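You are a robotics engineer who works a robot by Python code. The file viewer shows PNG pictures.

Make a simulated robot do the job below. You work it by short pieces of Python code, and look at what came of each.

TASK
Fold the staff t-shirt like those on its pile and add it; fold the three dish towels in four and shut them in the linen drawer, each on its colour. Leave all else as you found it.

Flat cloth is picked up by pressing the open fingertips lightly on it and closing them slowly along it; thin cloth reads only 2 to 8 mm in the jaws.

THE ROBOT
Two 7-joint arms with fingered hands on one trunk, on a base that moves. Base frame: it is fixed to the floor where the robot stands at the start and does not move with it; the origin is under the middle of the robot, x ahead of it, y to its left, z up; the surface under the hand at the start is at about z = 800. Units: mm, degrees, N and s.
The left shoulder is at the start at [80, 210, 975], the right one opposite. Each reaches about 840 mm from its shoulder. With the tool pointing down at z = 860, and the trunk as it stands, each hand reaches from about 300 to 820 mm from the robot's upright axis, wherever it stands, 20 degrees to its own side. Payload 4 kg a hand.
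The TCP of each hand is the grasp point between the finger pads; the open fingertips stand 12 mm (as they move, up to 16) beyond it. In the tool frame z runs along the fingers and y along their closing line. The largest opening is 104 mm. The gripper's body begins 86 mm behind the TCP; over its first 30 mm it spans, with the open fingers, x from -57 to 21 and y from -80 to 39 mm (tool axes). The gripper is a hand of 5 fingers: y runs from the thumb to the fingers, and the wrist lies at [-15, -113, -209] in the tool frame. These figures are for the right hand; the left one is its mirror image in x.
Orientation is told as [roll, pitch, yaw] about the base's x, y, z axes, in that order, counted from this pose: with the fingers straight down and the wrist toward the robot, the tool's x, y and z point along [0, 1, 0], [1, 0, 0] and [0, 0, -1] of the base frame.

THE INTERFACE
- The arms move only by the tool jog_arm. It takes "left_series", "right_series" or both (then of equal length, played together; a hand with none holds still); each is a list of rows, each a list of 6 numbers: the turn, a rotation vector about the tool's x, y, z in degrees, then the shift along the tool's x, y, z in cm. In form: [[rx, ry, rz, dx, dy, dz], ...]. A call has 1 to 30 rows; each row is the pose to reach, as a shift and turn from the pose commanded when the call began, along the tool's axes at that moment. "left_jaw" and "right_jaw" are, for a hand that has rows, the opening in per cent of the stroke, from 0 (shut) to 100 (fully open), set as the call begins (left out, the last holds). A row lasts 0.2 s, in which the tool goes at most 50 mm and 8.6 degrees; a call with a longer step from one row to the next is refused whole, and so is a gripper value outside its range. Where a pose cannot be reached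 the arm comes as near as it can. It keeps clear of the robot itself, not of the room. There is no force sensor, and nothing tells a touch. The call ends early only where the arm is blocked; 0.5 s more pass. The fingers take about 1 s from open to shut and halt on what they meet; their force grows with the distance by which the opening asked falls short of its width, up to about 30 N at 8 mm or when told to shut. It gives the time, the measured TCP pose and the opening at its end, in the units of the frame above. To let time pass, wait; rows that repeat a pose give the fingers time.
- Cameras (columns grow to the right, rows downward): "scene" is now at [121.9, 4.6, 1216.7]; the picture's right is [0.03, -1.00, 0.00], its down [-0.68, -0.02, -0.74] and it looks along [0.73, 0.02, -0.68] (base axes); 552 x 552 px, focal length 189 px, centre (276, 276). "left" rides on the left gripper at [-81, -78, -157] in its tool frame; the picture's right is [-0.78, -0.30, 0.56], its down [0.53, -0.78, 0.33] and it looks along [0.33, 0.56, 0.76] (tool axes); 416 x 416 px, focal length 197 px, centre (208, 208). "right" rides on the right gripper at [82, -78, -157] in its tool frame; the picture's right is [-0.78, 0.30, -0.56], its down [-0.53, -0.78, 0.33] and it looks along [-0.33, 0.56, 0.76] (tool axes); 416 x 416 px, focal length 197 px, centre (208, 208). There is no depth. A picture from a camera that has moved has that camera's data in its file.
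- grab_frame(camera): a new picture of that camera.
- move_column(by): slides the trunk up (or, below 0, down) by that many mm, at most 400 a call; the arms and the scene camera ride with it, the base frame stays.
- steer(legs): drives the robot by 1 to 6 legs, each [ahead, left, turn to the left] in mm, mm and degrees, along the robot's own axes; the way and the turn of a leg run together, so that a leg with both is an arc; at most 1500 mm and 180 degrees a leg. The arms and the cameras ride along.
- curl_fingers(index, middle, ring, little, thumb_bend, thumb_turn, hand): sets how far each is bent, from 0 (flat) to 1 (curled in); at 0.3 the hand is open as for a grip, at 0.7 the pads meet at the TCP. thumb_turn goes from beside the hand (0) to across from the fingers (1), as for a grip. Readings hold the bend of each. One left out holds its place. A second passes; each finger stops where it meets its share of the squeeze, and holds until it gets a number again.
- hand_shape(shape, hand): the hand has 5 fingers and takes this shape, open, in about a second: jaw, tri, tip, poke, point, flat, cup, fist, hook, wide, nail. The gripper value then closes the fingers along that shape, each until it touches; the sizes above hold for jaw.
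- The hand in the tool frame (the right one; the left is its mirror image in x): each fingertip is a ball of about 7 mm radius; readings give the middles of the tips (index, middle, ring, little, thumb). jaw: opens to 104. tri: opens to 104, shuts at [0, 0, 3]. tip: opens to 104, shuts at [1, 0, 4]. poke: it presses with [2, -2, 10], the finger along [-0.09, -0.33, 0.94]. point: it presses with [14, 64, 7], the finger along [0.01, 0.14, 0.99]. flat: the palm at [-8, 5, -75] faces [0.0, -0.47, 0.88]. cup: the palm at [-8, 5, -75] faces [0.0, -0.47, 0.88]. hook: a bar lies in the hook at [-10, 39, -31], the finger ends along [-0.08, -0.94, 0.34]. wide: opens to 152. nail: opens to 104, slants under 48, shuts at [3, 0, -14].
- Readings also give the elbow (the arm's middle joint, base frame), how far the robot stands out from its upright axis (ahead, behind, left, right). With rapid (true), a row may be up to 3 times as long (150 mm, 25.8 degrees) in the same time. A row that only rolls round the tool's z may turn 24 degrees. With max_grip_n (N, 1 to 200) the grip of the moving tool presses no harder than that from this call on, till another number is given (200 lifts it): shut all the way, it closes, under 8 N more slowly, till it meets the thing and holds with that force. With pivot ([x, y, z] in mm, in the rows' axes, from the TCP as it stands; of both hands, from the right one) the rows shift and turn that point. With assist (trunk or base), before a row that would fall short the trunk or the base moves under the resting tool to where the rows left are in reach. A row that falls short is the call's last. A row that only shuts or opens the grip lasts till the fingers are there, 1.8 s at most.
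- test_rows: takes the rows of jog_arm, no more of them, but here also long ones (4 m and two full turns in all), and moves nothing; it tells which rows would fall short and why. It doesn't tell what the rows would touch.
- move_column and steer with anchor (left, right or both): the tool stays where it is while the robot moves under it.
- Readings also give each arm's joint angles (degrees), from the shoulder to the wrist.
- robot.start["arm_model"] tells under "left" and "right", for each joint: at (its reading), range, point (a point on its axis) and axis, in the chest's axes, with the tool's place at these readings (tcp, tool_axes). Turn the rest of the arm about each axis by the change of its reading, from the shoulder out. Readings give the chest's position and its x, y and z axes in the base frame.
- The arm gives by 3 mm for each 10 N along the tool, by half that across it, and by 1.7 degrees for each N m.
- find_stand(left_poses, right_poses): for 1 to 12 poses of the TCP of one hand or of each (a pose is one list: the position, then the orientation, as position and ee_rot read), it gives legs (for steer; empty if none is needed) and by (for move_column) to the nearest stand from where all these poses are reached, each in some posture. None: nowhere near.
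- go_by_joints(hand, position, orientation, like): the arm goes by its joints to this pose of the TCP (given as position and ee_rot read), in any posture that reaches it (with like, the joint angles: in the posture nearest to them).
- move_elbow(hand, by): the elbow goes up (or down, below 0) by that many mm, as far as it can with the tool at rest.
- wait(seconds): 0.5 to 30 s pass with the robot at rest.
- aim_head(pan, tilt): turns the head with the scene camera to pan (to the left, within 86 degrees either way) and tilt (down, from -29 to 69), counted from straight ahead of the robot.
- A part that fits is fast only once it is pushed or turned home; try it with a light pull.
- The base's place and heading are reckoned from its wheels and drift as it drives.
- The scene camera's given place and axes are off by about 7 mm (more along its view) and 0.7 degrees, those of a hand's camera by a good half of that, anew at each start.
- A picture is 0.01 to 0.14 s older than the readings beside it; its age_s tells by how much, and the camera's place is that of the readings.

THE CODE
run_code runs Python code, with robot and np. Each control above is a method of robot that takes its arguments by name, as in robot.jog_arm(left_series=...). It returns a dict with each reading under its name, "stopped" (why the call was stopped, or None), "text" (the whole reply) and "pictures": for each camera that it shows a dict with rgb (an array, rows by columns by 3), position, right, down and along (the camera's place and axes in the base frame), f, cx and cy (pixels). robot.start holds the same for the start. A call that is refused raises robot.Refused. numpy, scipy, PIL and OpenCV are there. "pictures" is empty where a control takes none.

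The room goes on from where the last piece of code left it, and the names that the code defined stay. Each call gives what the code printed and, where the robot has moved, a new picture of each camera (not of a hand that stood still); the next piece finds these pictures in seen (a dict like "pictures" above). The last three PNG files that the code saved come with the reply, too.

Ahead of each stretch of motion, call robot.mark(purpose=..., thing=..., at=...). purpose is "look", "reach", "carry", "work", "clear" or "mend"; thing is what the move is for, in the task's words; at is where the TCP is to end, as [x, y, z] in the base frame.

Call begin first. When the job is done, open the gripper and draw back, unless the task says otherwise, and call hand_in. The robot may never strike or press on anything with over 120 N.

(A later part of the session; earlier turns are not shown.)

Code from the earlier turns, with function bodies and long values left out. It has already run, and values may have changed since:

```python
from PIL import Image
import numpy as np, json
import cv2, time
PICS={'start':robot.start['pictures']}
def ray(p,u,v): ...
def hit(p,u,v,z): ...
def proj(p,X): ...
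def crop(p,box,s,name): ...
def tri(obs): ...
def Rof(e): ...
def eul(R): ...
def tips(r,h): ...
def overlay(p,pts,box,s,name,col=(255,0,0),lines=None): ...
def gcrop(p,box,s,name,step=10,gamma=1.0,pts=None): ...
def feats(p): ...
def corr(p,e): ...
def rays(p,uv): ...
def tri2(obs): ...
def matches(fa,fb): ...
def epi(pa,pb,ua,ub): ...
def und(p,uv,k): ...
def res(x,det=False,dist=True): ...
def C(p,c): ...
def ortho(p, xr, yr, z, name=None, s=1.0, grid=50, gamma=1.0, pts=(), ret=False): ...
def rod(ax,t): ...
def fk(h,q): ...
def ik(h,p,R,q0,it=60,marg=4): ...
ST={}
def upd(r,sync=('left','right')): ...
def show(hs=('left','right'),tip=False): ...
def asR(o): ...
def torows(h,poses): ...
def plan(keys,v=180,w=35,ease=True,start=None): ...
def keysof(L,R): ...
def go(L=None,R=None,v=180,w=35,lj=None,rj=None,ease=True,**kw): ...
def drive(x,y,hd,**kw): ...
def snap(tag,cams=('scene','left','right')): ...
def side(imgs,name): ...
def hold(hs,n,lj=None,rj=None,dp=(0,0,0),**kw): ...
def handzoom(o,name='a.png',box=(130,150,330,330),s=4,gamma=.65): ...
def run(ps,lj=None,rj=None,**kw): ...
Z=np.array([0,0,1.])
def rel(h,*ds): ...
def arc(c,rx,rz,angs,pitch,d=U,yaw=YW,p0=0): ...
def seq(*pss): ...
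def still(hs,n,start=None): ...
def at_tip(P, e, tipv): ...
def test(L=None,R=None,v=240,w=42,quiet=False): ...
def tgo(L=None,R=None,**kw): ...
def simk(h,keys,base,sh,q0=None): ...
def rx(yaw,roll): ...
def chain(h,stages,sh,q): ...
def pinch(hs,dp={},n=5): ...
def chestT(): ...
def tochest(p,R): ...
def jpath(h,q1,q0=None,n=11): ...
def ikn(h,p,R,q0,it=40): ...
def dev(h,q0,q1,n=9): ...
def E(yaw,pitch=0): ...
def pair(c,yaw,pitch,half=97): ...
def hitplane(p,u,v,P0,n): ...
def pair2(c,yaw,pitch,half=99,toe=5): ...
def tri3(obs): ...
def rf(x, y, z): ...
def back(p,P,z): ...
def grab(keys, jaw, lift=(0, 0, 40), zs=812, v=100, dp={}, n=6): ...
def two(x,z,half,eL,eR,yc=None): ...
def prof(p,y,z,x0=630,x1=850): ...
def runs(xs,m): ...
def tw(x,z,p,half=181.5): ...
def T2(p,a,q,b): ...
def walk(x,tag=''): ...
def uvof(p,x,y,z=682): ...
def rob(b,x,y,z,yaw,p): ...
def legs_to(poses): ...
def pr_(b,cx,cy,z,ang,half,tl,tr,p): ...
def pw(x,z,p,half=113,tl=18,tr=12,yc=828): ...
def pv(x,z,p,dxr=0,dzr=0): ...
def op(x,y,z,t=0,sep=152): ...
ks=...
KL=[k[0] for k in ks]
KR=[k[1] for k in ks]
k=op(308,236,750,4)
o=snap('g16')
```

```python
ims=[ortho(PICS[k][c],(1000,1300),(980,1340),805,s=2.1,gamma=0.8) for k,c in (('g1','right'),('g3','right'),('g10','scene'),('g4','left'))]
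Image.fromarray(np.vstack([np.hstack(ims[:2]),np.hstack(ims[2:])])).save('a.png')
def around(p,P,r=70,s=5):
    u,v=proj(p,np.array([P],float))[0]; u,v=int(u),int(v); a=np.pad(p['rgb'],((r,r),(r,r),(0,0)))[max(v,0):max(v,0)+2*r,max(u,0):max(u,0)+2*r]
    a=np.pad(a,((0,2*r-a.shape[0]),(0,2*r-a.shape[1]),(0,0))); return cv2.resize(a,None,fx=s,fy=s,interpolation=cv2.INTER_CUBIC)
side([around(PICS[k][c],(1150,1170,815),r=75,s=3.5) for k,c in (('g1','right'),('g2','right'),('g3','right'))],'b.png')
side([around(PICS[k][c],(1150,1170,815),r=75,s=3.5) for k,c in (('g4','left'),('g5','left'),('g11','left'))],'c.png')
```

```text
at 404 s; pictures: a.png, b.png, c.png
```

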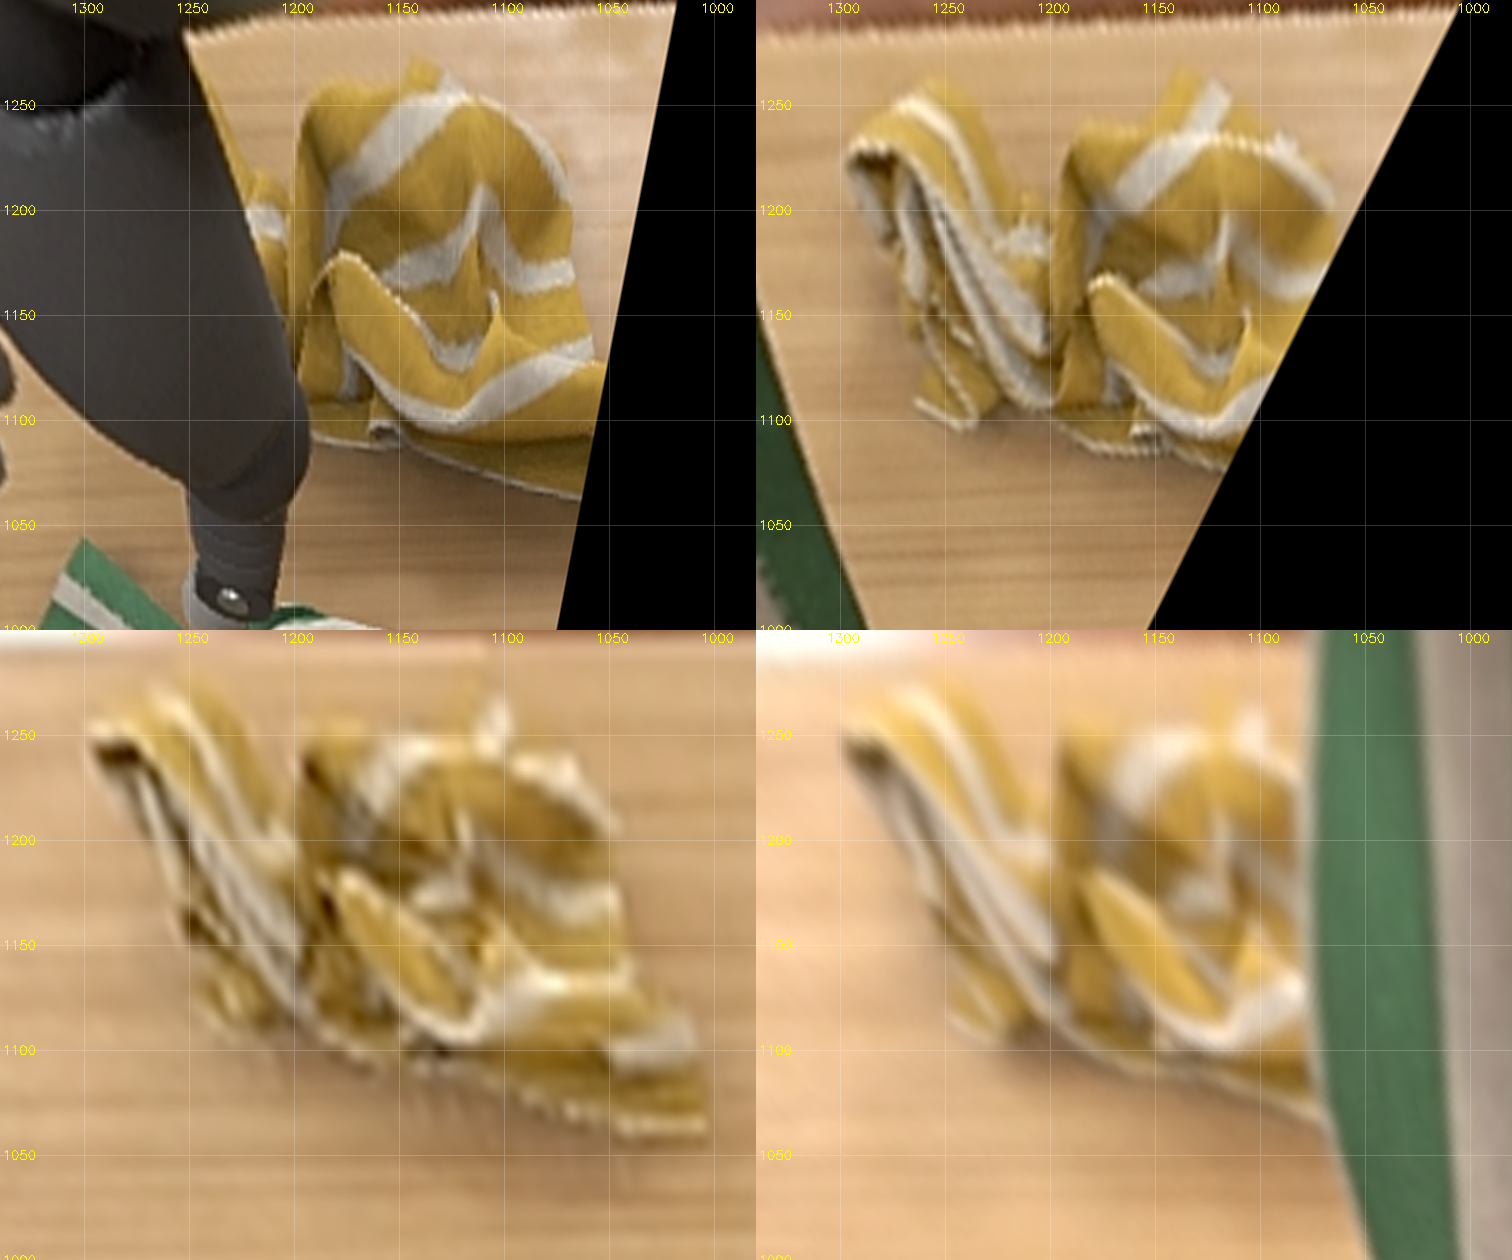

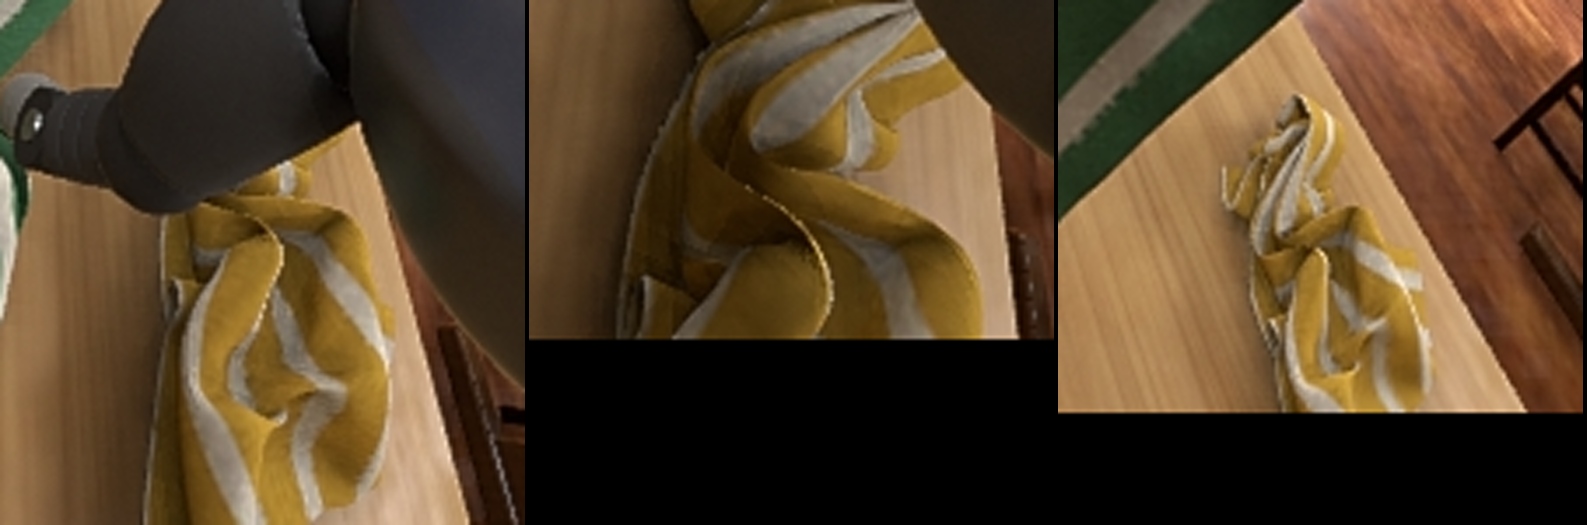

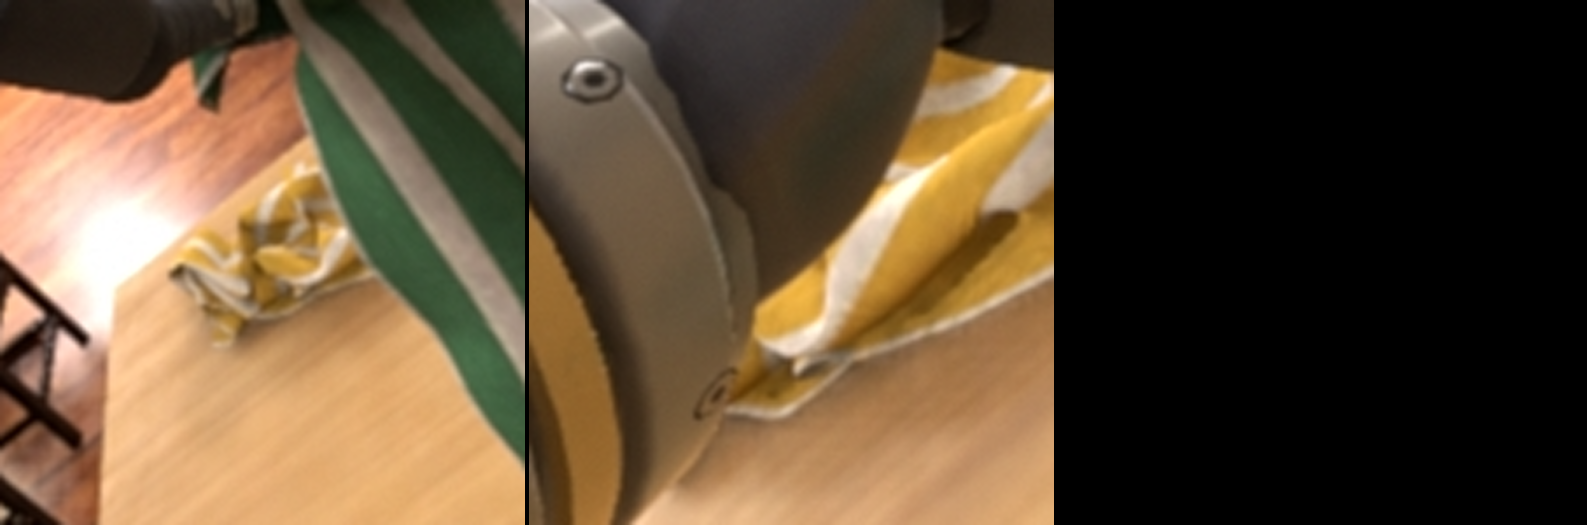

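```python
side([ortho(PICS[k]['scene'],(-800,2400),(600,3000),0,s=0.3,grid=200) for k in ('g1','g14')],'a.png')
side([around(PICS[k][c],(1240,1120,810),r=40,s=6.5) for k,c in (('g1','right'),('g3','right'),('g6','right'))],'b.png')
P1,e=T2(PICS['g3']['right'],proj(PICS['g3']['right'],np.array([[1236,1130,805.]]))[0],PICS['g1']['right'],proj(PICS['g1']['right'],np.array([[1254,1128,805.]]))[0]);print(P1,e)
```

```text
[1187.74833842 1131.47355103  847.4556975 ] 5.149917405874117
at 404 s; pictures: a.png, b.png
```

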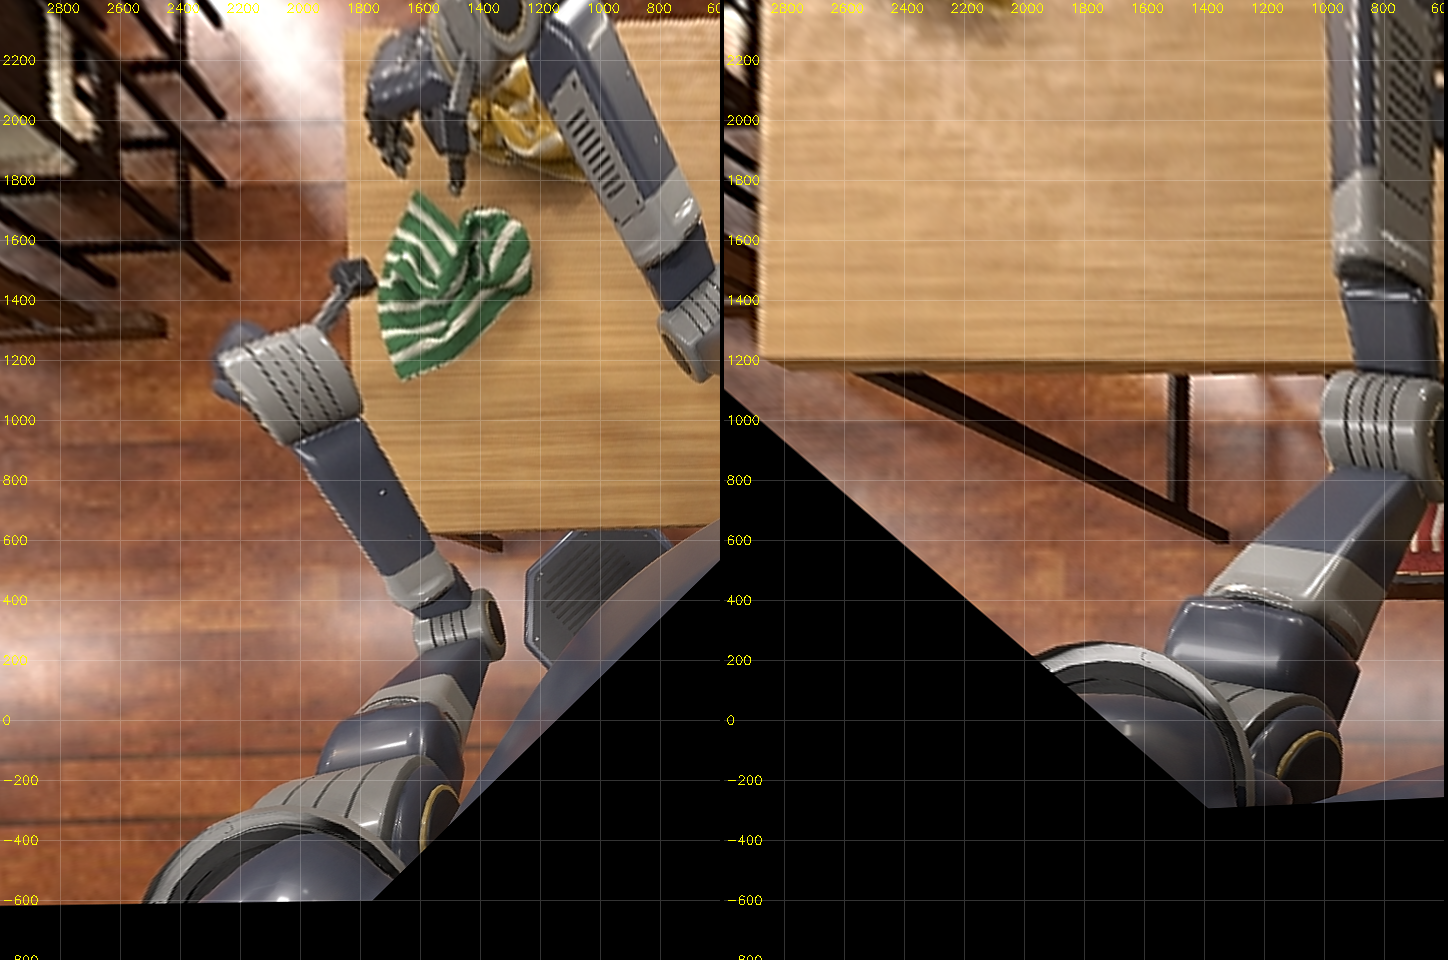

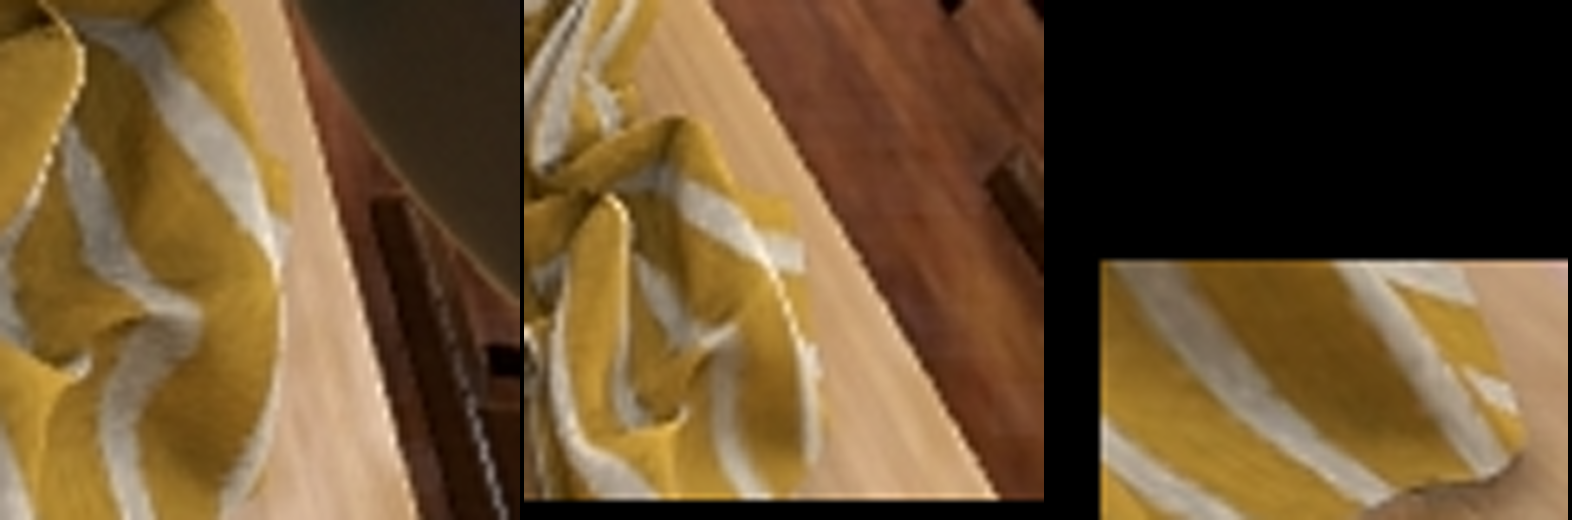

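```python
b1=(380,990,30)
chain('right',[(b1,[([1040,1010,930],E(-15,-8)),([1096,1041,860],E(-45,0)),([1096,1041,811],E(-45,0)),([1096,1041,811],E(-65,0))])],1202,np.array(ST['right_joint angles']))
robot.mark(purpose='reach',thing='yellow dish towel',at=[1040,1010,930])
b0=ST['robot x, y, heading']
tgo([rob(b0,500,230,935,-30,-8)],[rob(b0,590,-300,935,-40,-8)],v=220,w=60,lj=42,rj=42)
r=upd(robot.steer(legs=legs_to([(-50,790,5),(378,988,30)])))
show(['left','right'])
o=snap('y1')
side([ortho(o[c],(1000,1300),(950,1330),803,s=2,gamma=0.8) for c in ('scene','right')],'a.png')
```

```text
r 0 [28, 39, -38, 89, -12, -93, 50] elb [230, -304, -242] wr [471, -223, -81]
  r 0 [10, 55, -27, 44, -15, -91, 81] elb [310, -261, -184] wr [602, -208, -133]
  r 0 [8, 53, -26, 38, -16, -84, 85] elb [305, -253, -193] wr [602, -208, -182]
  r 0 [1, 66, -21, 14, -17, -86, 104] elb [343, -225, -141] wr [640, -199, -182]
left pos [682.4, 1429.3, 935.5] cmd [682.4, 1429.3, 935.5] rot [-0.2, -8.0, 0.2] gap 42.4 elb [420.4, 1257.6, 920.9] q [3.5, 24.1, 18.5, 107.0, 27.1, -98.6, -40.5]
right pos [1023.9, 1019.2, 935.5] cmd [1023.9, 1019.2, 935.5] rot [0.0, -8.2, -9.9] gap 42.3 elb [721.0, 831.2, 964.8] q [29.5, 39.9, -40.4, 90.9, -8.8, -91.9, 48.0]
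t 413.3 base [368.6, 980.1, 30.1] chest [370.3, 985.0, 1202.7]
at 413 s; pictures: scene, right, left, a.png
```

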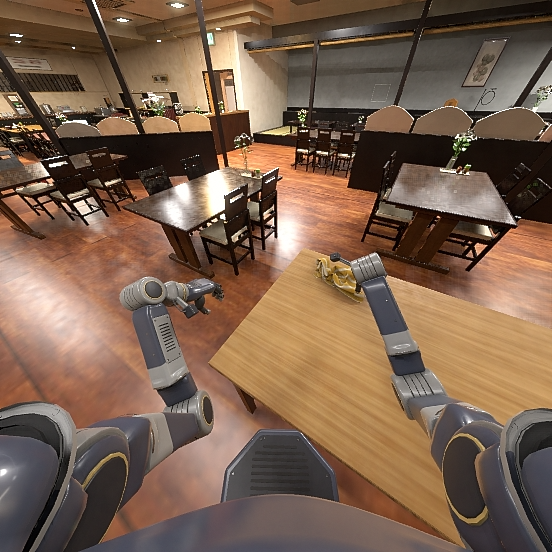

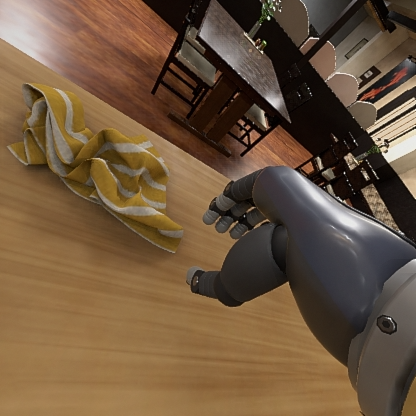

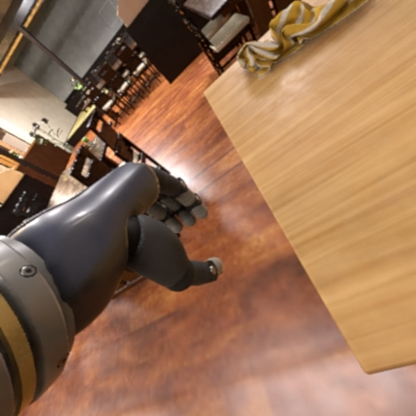

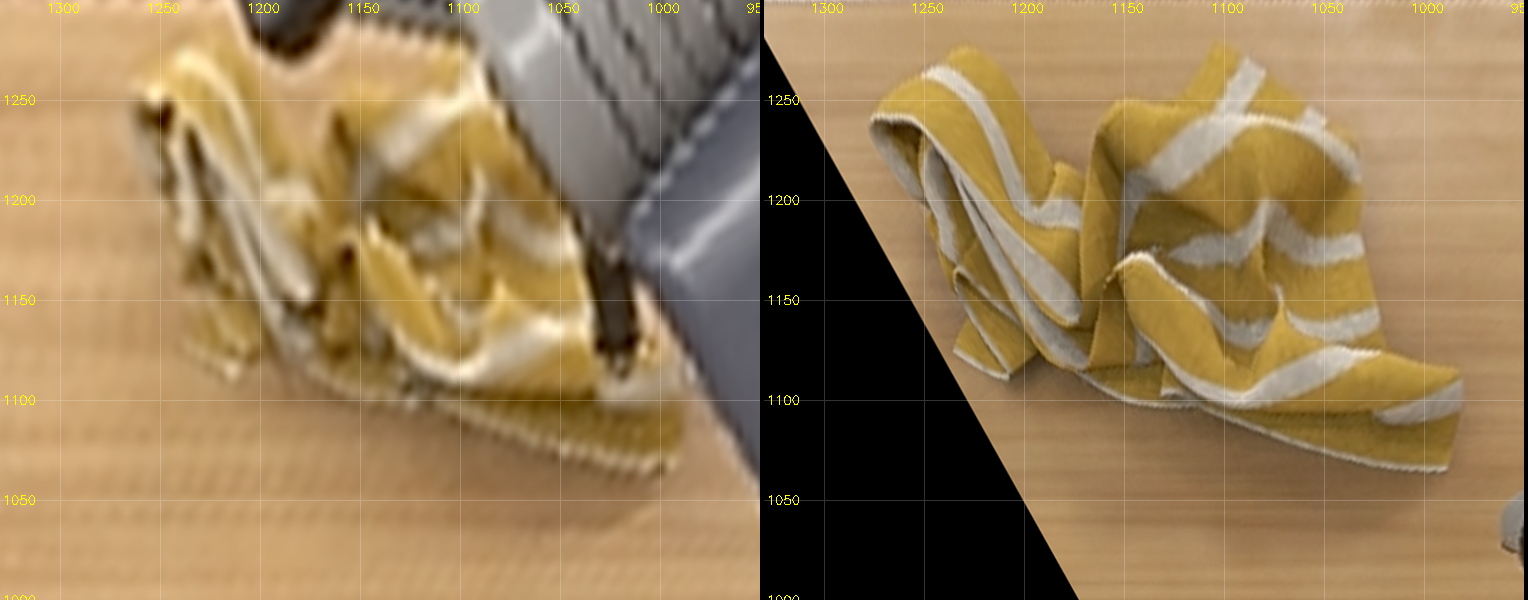

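```python
robot.mark(purpose='reach',thing='yellow dish towel',at=[1102,1017,811])
tgo(None,[([1085,1017,880],E(-28,-3)),([1102,1017,835],E(-33,0)),([1102,1017,811],E(-33,0))],v=[140,110,45],rj=42)
show(['right'])
pinch(('right',),n=6)
go(None,rel('right',6*Z,(-25,-20,35)),v=[25,90],rj=0,max_grip_n=30)
print(ST['right_fingertips'])
o=snap('y2'); Image.fromarray(o['right']['rgb']).resize((900,900),Image.BICUBIC).save('b.png')
```

```text
right pos [1101.3, 1016.8, 811.4] cmd [1102.0, 1017.0, 811.0] rot [0.1, -0.1, -32.9] gap 42.6 elb [758.7, 881.2, 1001.5] q [16.8, 50.4, -32.3, 45.6, -10.7, -78.0, 72.1]
t 415.4 base [368.6, 980.1, 30.1] chest [369.8, 984.8, 1202.8]
[[6.6, 2.4, 4.0], [-12.4, 1.2, 4.1], [-27.7, 0.4, -0.2], [-43.2, 1.7, -12.2], [-2.4, -8.7, 2.7]]
at 419 s; pictures: scene, right, b.png
```

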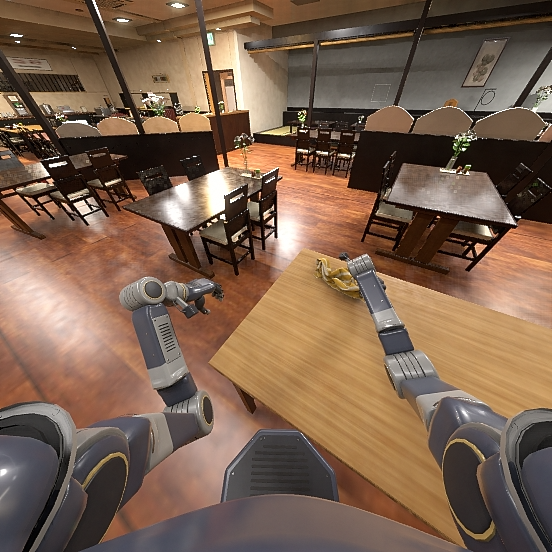

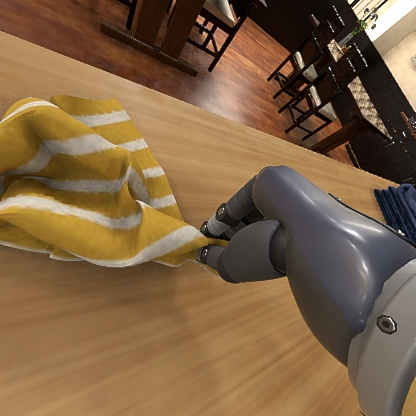

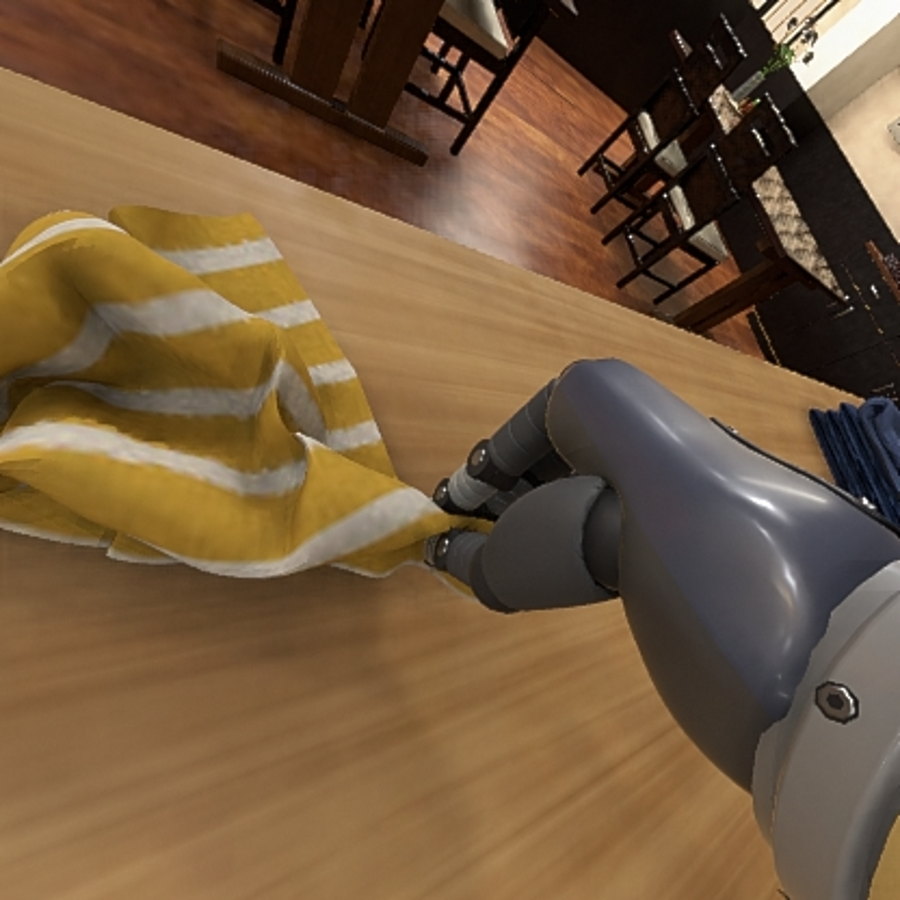

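```python
robot.mark(purpose='carry',thing='yellow dish towel',at=[815,705,840])
tgo(None,[([950,856,840],E(-33,0)),([815,705,840],E(-33,0))],v=130)
r=upd(robot.steer(legs=legs_to([(290,840,0)]),anchor='right'))
print(r['stopped'])
show(['left','right'])
o=snap('y3')
side([ortho(o[c],(700,1150),(620,1150),803,s=1.5,gamma=0.8) for c in ('scene','right')],'a.png')
```

```text
None
left pos [791.9, 1057.4, 935.8] cmd [791.9, 1057.4, 935.8] rot [-0.3, -8.0, -31.3] gap 42.4 elb [482.5, 1047.9, 922.5] q [3.5, 24.0, 18.5, 107.1, 27.1, -98.5, -40.5]
right pos [813.4, 693.2, 841.2] cmd [813.4, 693.2, 841.2] rot [-0.1, 0.1, -34.7] gap 0.0 elb [488.4, 570.6, 939.6] q [17.7, 30.3, -51.8, 90.7, -10.2, -94.5, 64.3]
t 428.2 base [287.8, 846.3, -1.4] chest [292.5, 843.2, 1203.5]
at 429 s; pictures: scene, right, left, a.png
```

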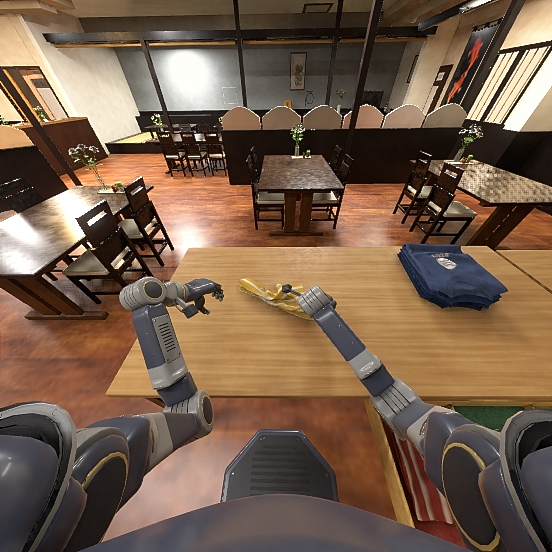

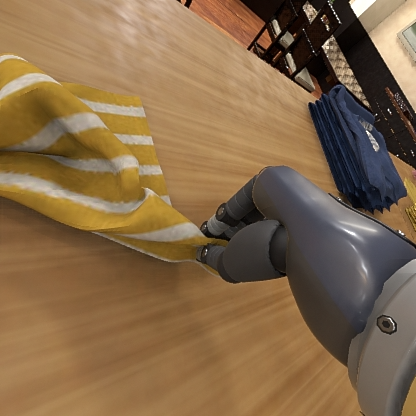

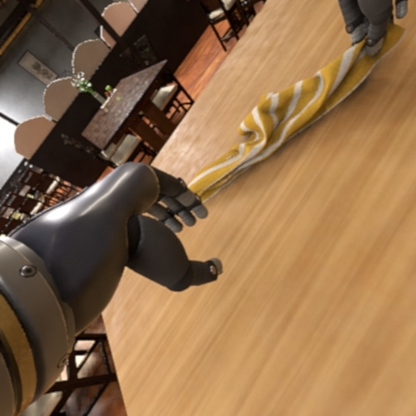

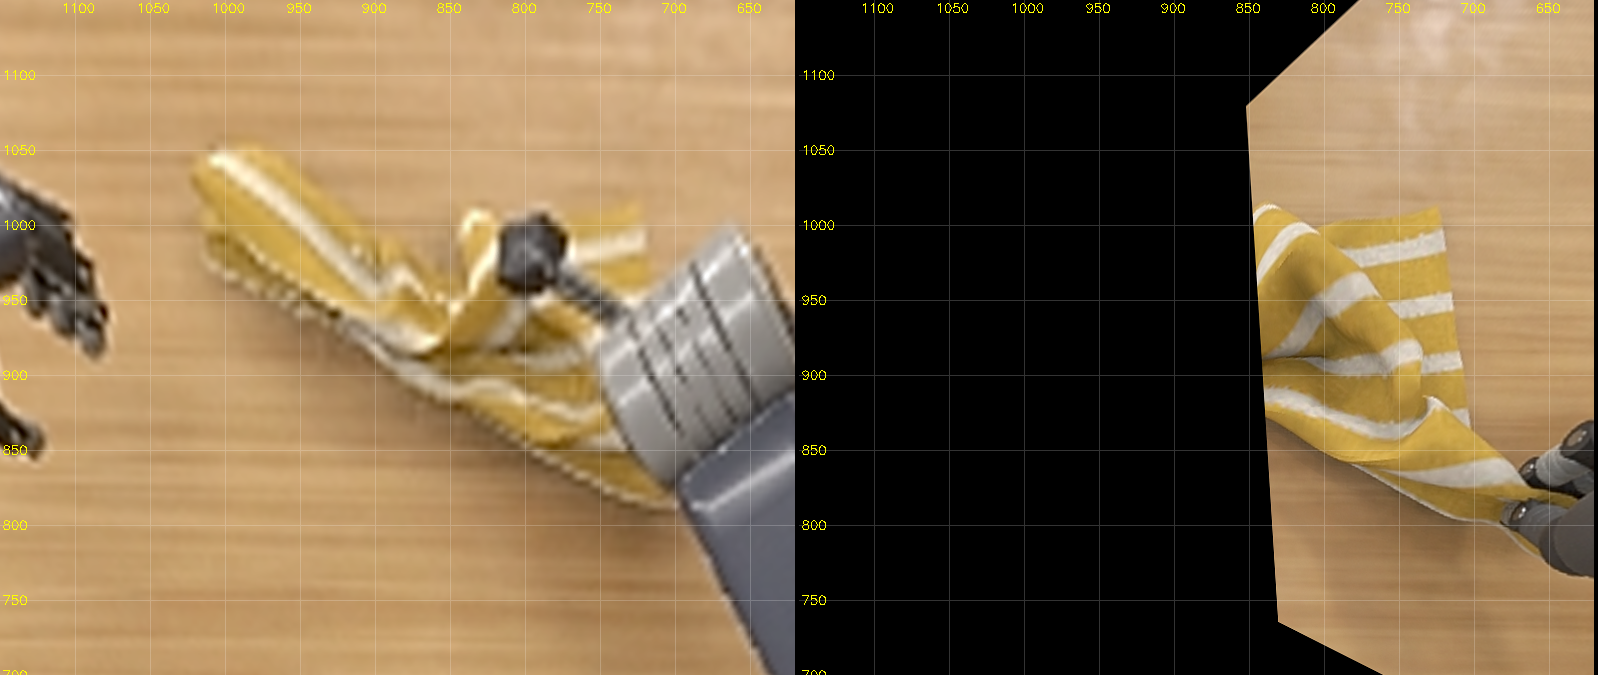

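```python
robot.mark(purpose='reach',thing='yellow dish towel',at=[860,790,905])
KL=[([830,930,930],E(-52,-5)),([858,800,910],E(-72,0))]; KR=[([752,694,838],E(-35,0)),([692,695,838],E(-35,0))]
if test(KL+[([858,742,811],E(-80,0))],KR+[KR[-1]]):
    go(KL,KR,v=140,w=45)
    show(['left','right'])
    o=snap('y4')
    side([ortho(o[c],(660,1000),(620,950),803,s=1.65,gamma=0.8) for c in ('scene','left','right')],'a.png')
```

```text
10 rows: every row is in reach
left pos [858.4, 799.3, 911.4] cmd [858.0, 800.0, 910.0] rot [0.0, 0.3, -72.1] gap 42.7 elb [578.3, 988.4, 989.4] q [-15.7, 48.6, 0.6, 63.5, 29.1, -89.2, -49.8]
right pos [692.8, 693.9, 839.1] cmd [692.0, 695.0, 838.0] rot [-0.1, 0.1, -34.7] gap 0.0 elb [364.2, 614.8, 907.9] q [27.7, 3.4, -58.3, 113.5, -30.1, -96.4, 55.7]
t 431.3 base [287.8, 846.3, -1.3] chest [292.8, 844.5, 1204.5]
at 432 s; pictures: scene, right, left, a.png
```

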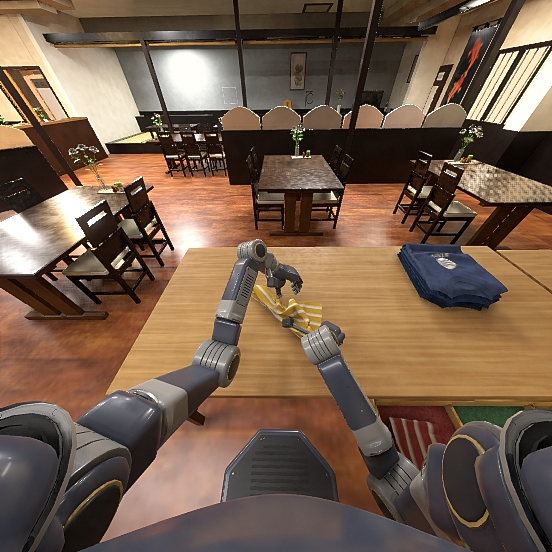

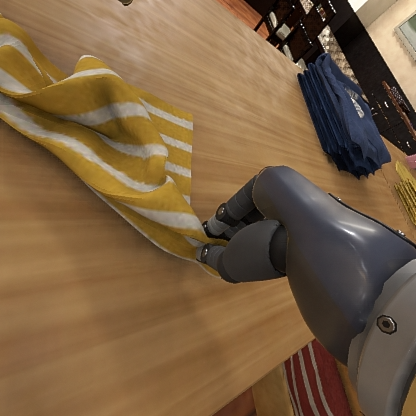

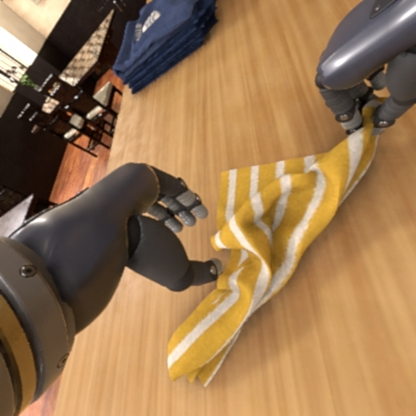

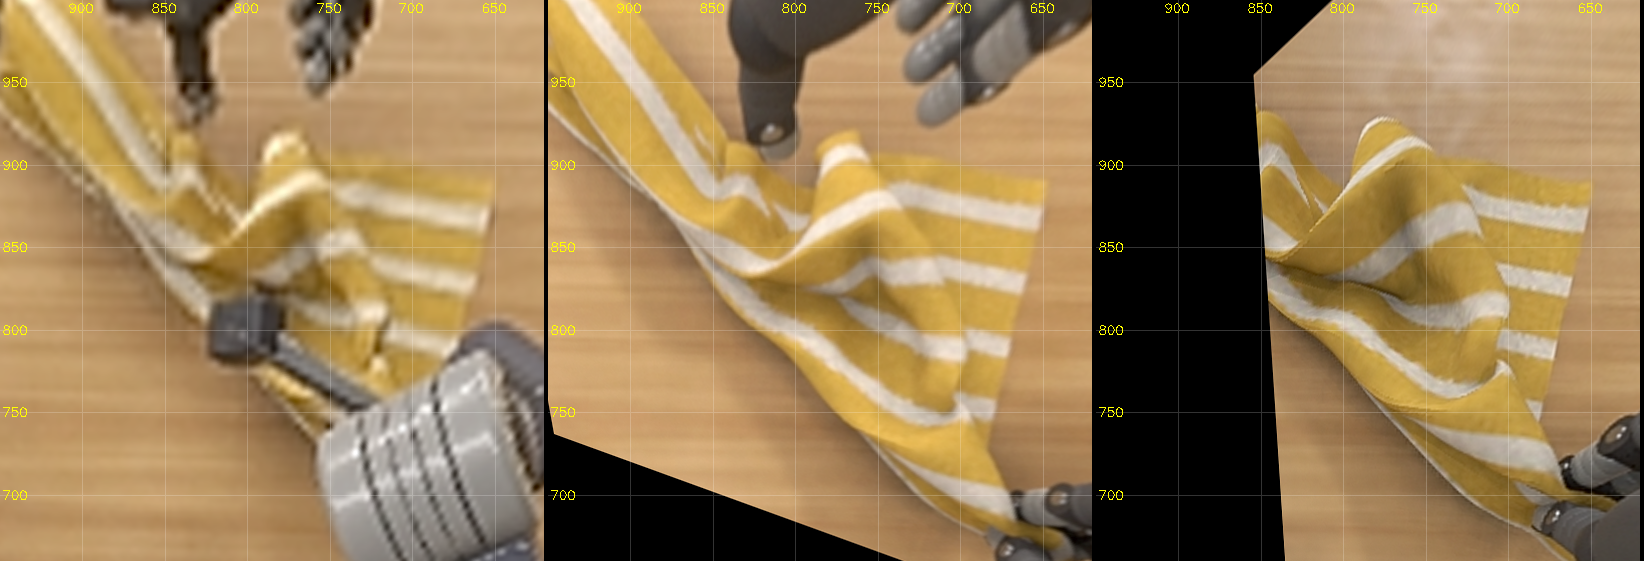

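```python
robot.mark(purpose='reach',thing='yellow dish towel',at=[865,693,811])
KL=[([864,705,870],E(-75,0)),([865,693,835],E(-75,0)),([865,693,810.5],E(-75,0))]
if test(KL,None):
    go(KL,None,v=[140,100,45],lj=42)
    show(['left'])
    pinch(('left',),n=6)
    go(rel('left',6*Z,(8,0,55)),rel('right',3*Z,(0,0,30)),v=[25,100],lj=0,rj=0,max_grip_n=30)
    print(ST['left_fingertips'])
    o=snap('y5'); handzoom(o,'b.png')
```

```text
5 rows: every row is in reach
left pos [866.1, 692.7, 813.0] cmd [865.0, 693.0, 810.5] rot [0.1, -0.3, -74.9] gap 42.7 elb [582.0, 946.0, 1010.7] q [-25.6, 54.3, -0.8, 33.7, 30.3, -63.9, -54.9]
t 433.9 base [287.8, 846.4, -1.3] chest [292.3, 844.4, 1204.5]
[[-5.7, 3.1, 3.6], [11.6, 4.9, 3.9], [27.3, 3.1, 0.9], [42.8, 4.4, -11.9], [2.7, -2.4, 3.2]]
at 438 s; pictures: scene, right, left, b.png
```

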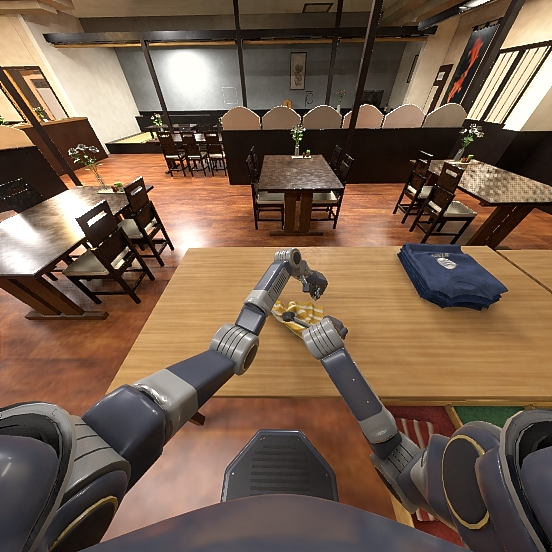

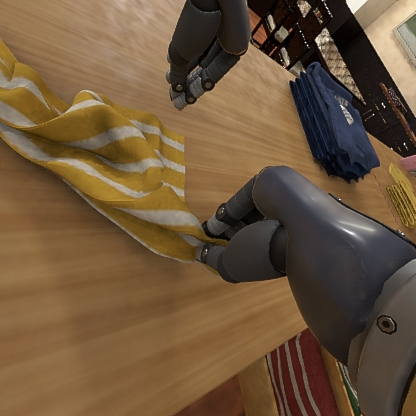

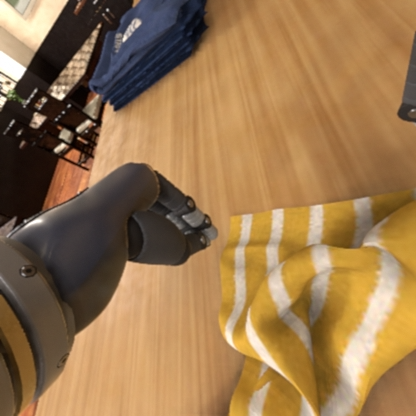

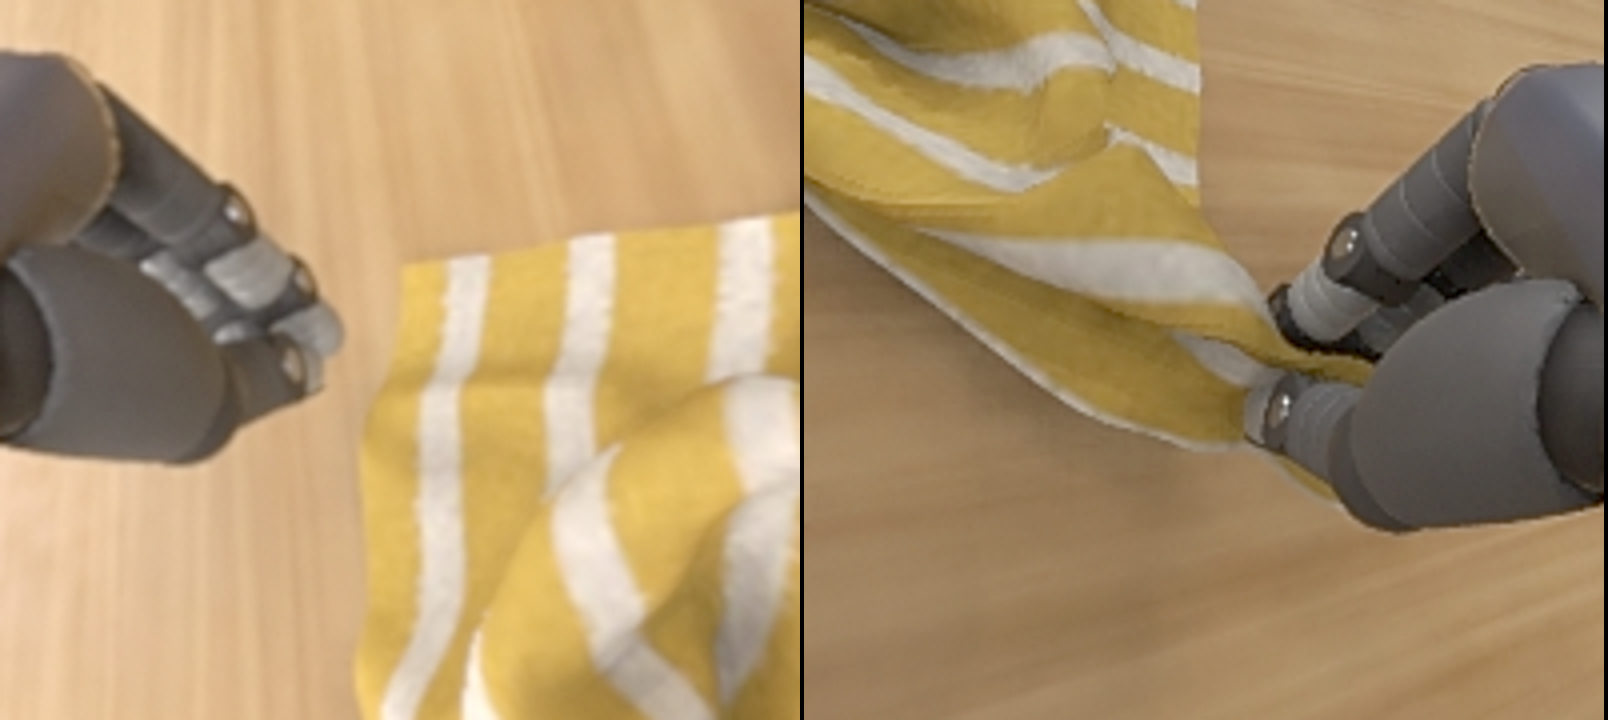

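```python
side([ortho(o[c],(760,940),(620,820),803,s=3.8,gamma=0.9,grid=20) for c in ('left','right')],'a.png')
```

```text
at 438 s; pictures: a.png
```

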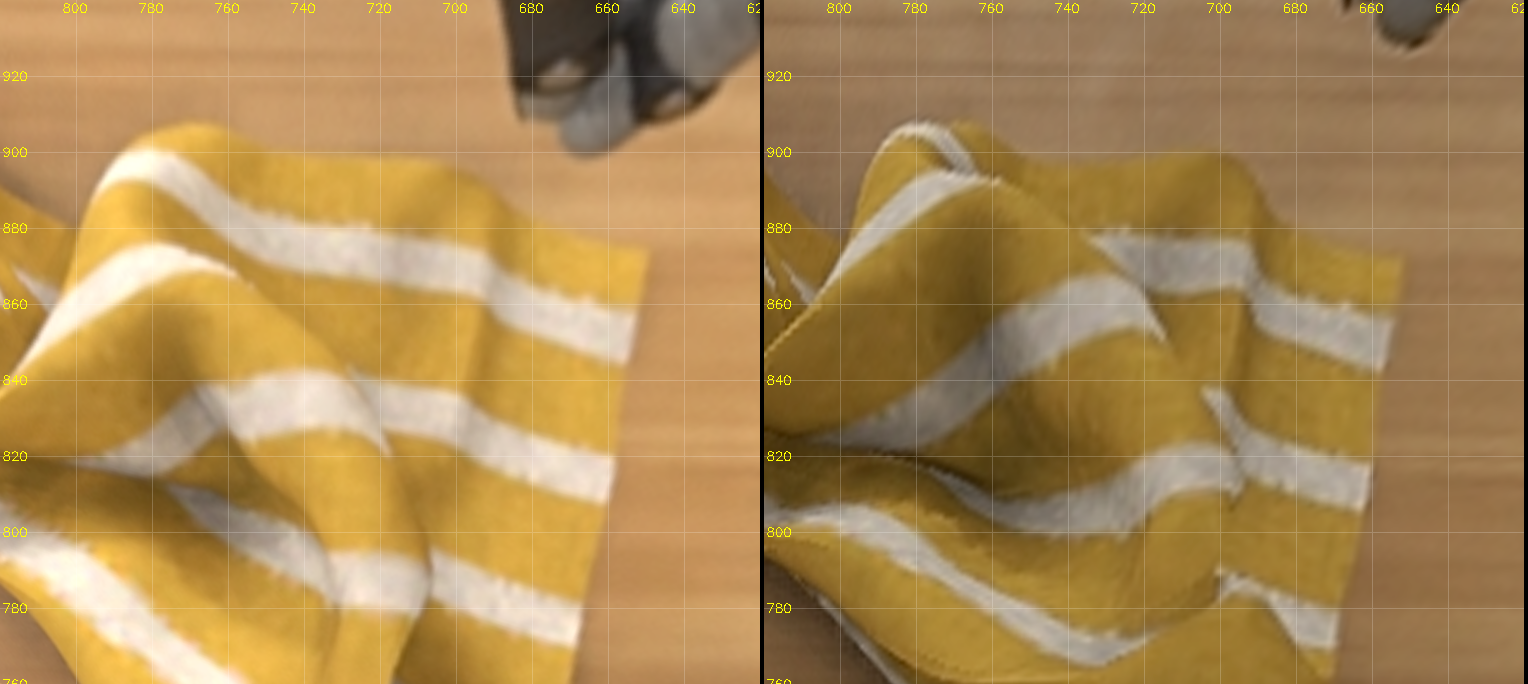

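```python
robot.mark(purpose='mend',thing='yellow dish towel',at=[853,698,810])
tgo([([857,697,848],E(-77,0)),([853,698,810],E(-77,0))],None,v=[45,50],lj=48)
show(['left']); print(ST['left_fingertips'])
pinch(('left',),n=7)
print(ST['left_fingertips'])
go(rel('left',6*Z,(12,0,50)),None,v=[25,100],lj=0,max_grip_n=30)
print(ST['left_fingertips'])
o=snap('y6'); handzoom(o,'b.png')
```

```text
left pos [853.2, 697.6, 812.1] cmd [853.0, 698.0, 810.0] rot [0.1, -0.1, -77.0] gap 49.9 elb [571.0, 952.3, 1002.3] q [-25.2, 51.4, -1.2, 38.8, 30.9, -66.9, -55.7]
t 439.5 base [287.8, 846.3, -1.4] chest [291.5, 843.6, 1203.0]
[[-6.2, 31.0, 3.7], [11.5, 31.5, 4.2], [28.1, 32.1, 0.3], [43.0, 34.0, -11.6], [0.2, -33.5, 2.8]]
[[-6.2, 4.2, 5.0], [10.8, 6.5, 4.0], [28.5, 4.2, 1.2], [42.5, 10.6, -12.0], [0.1, -13.4, 3.9]]
[[-6.5, 3.2, 5.0], [11.5, 1.4, 4.0], [28.0, 0.2, 0.8], [42.9, 2.9, -12.3], [1.9, -8.9, 3.5]]
at 444 s; pictures: scene, left, b.png
```

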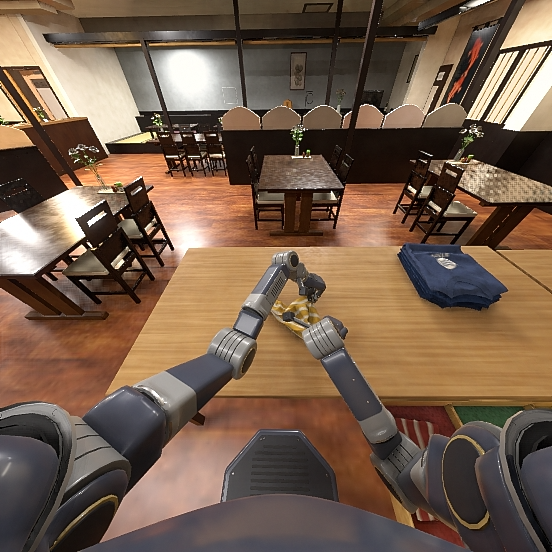

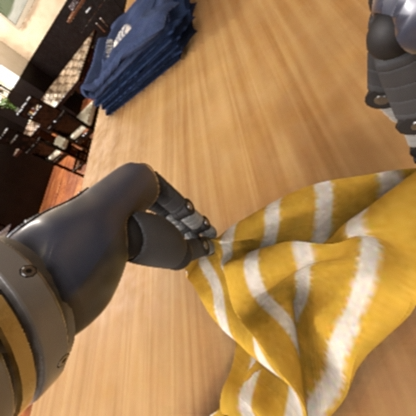

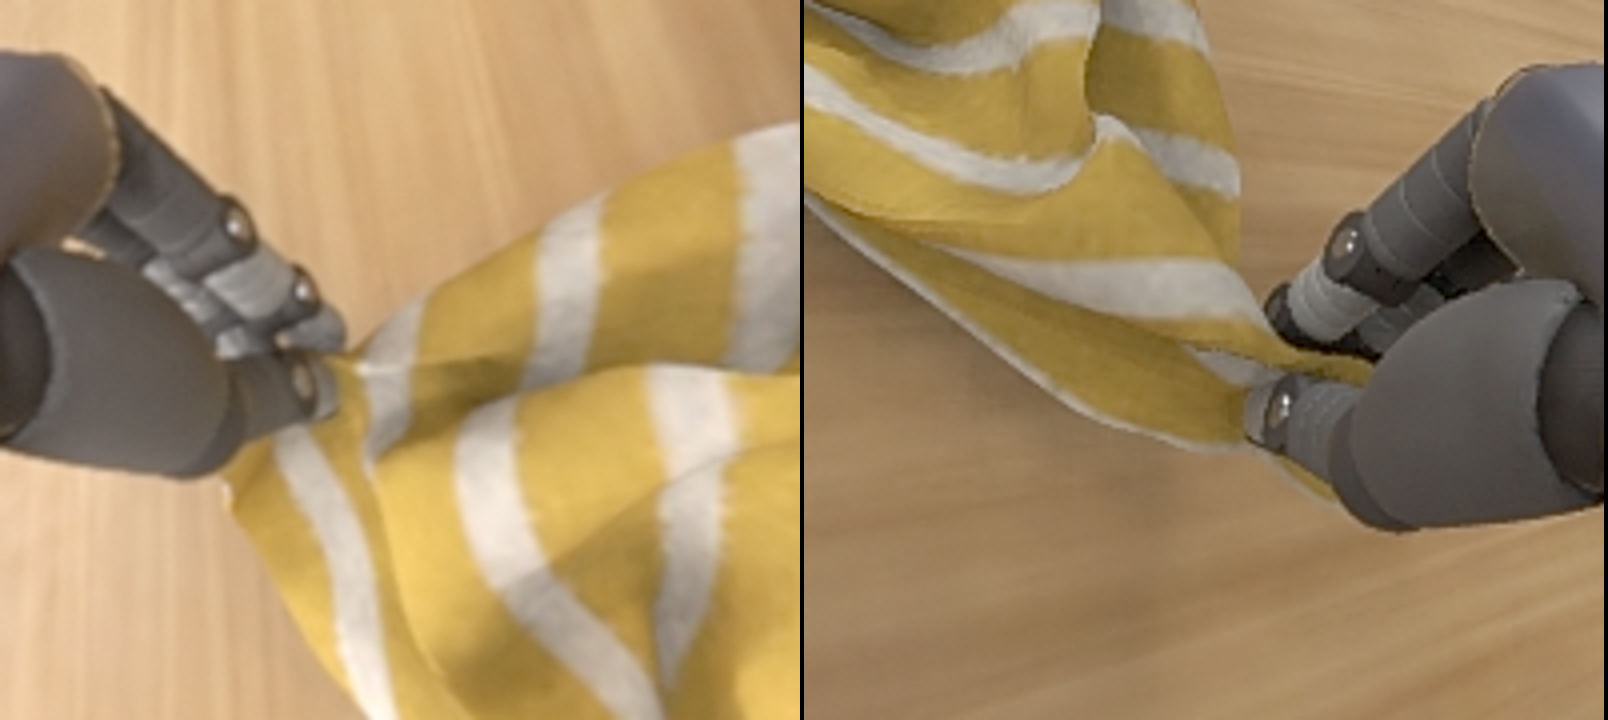

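```python
robot.mark(purpose='work',thing='yellow dish towel',at=[760,930,1230])
b=ST['robot x, y, heading']
ks=[pr_(b,505,-110,960,-62,90,-3,50,-8),pr_(b,505,-60,1100,-30,92,8,45,-25),pr_(b,475,-10,1230,0,93,14,40,-40)]
tgo([k[0] for k in ks],[k[1] for k in ks],v=170,w=40)
o=snap('y7')
gcrop(o['scene'],(200,190,380,360),5,'a.png',gamma=0.8)
side([cv2.resize(o[c]['rgb'],None,fx=1.8,fy=1.8,interpolation=cv2.INTER_CUBIC) for c in ('left','right')],'b.png')
show(['left','right'])
```

```text
left pos [763.1, 920.1, 1226.3] cmd [764.6, 918.5, 1230.0] rot [-0.1, -40.4, -15.2] gap 0.0 elb [596.1, 966.5, 1017.9] q [-19.7, 55.5, 2.9, 130.8, -5.1, -108.5, -3.0]
right pos [760.3, 730.6, 1229.0] cmd [760.3, 732.6, 1230.0] rot [-0.1, -40.0, 38.8] gap 0.0 elb [567.4, 497.3, 1030.2] q [30.0, 58.4, -19.8, 121.0, 60.5, -87.3, 6.3]
t 447.1 base [287.8, 846.3, -1.4] chest [292.2, 843.1, 1204.7]
at 447 s; pictures: scene, right, left, a.png, b.png
```

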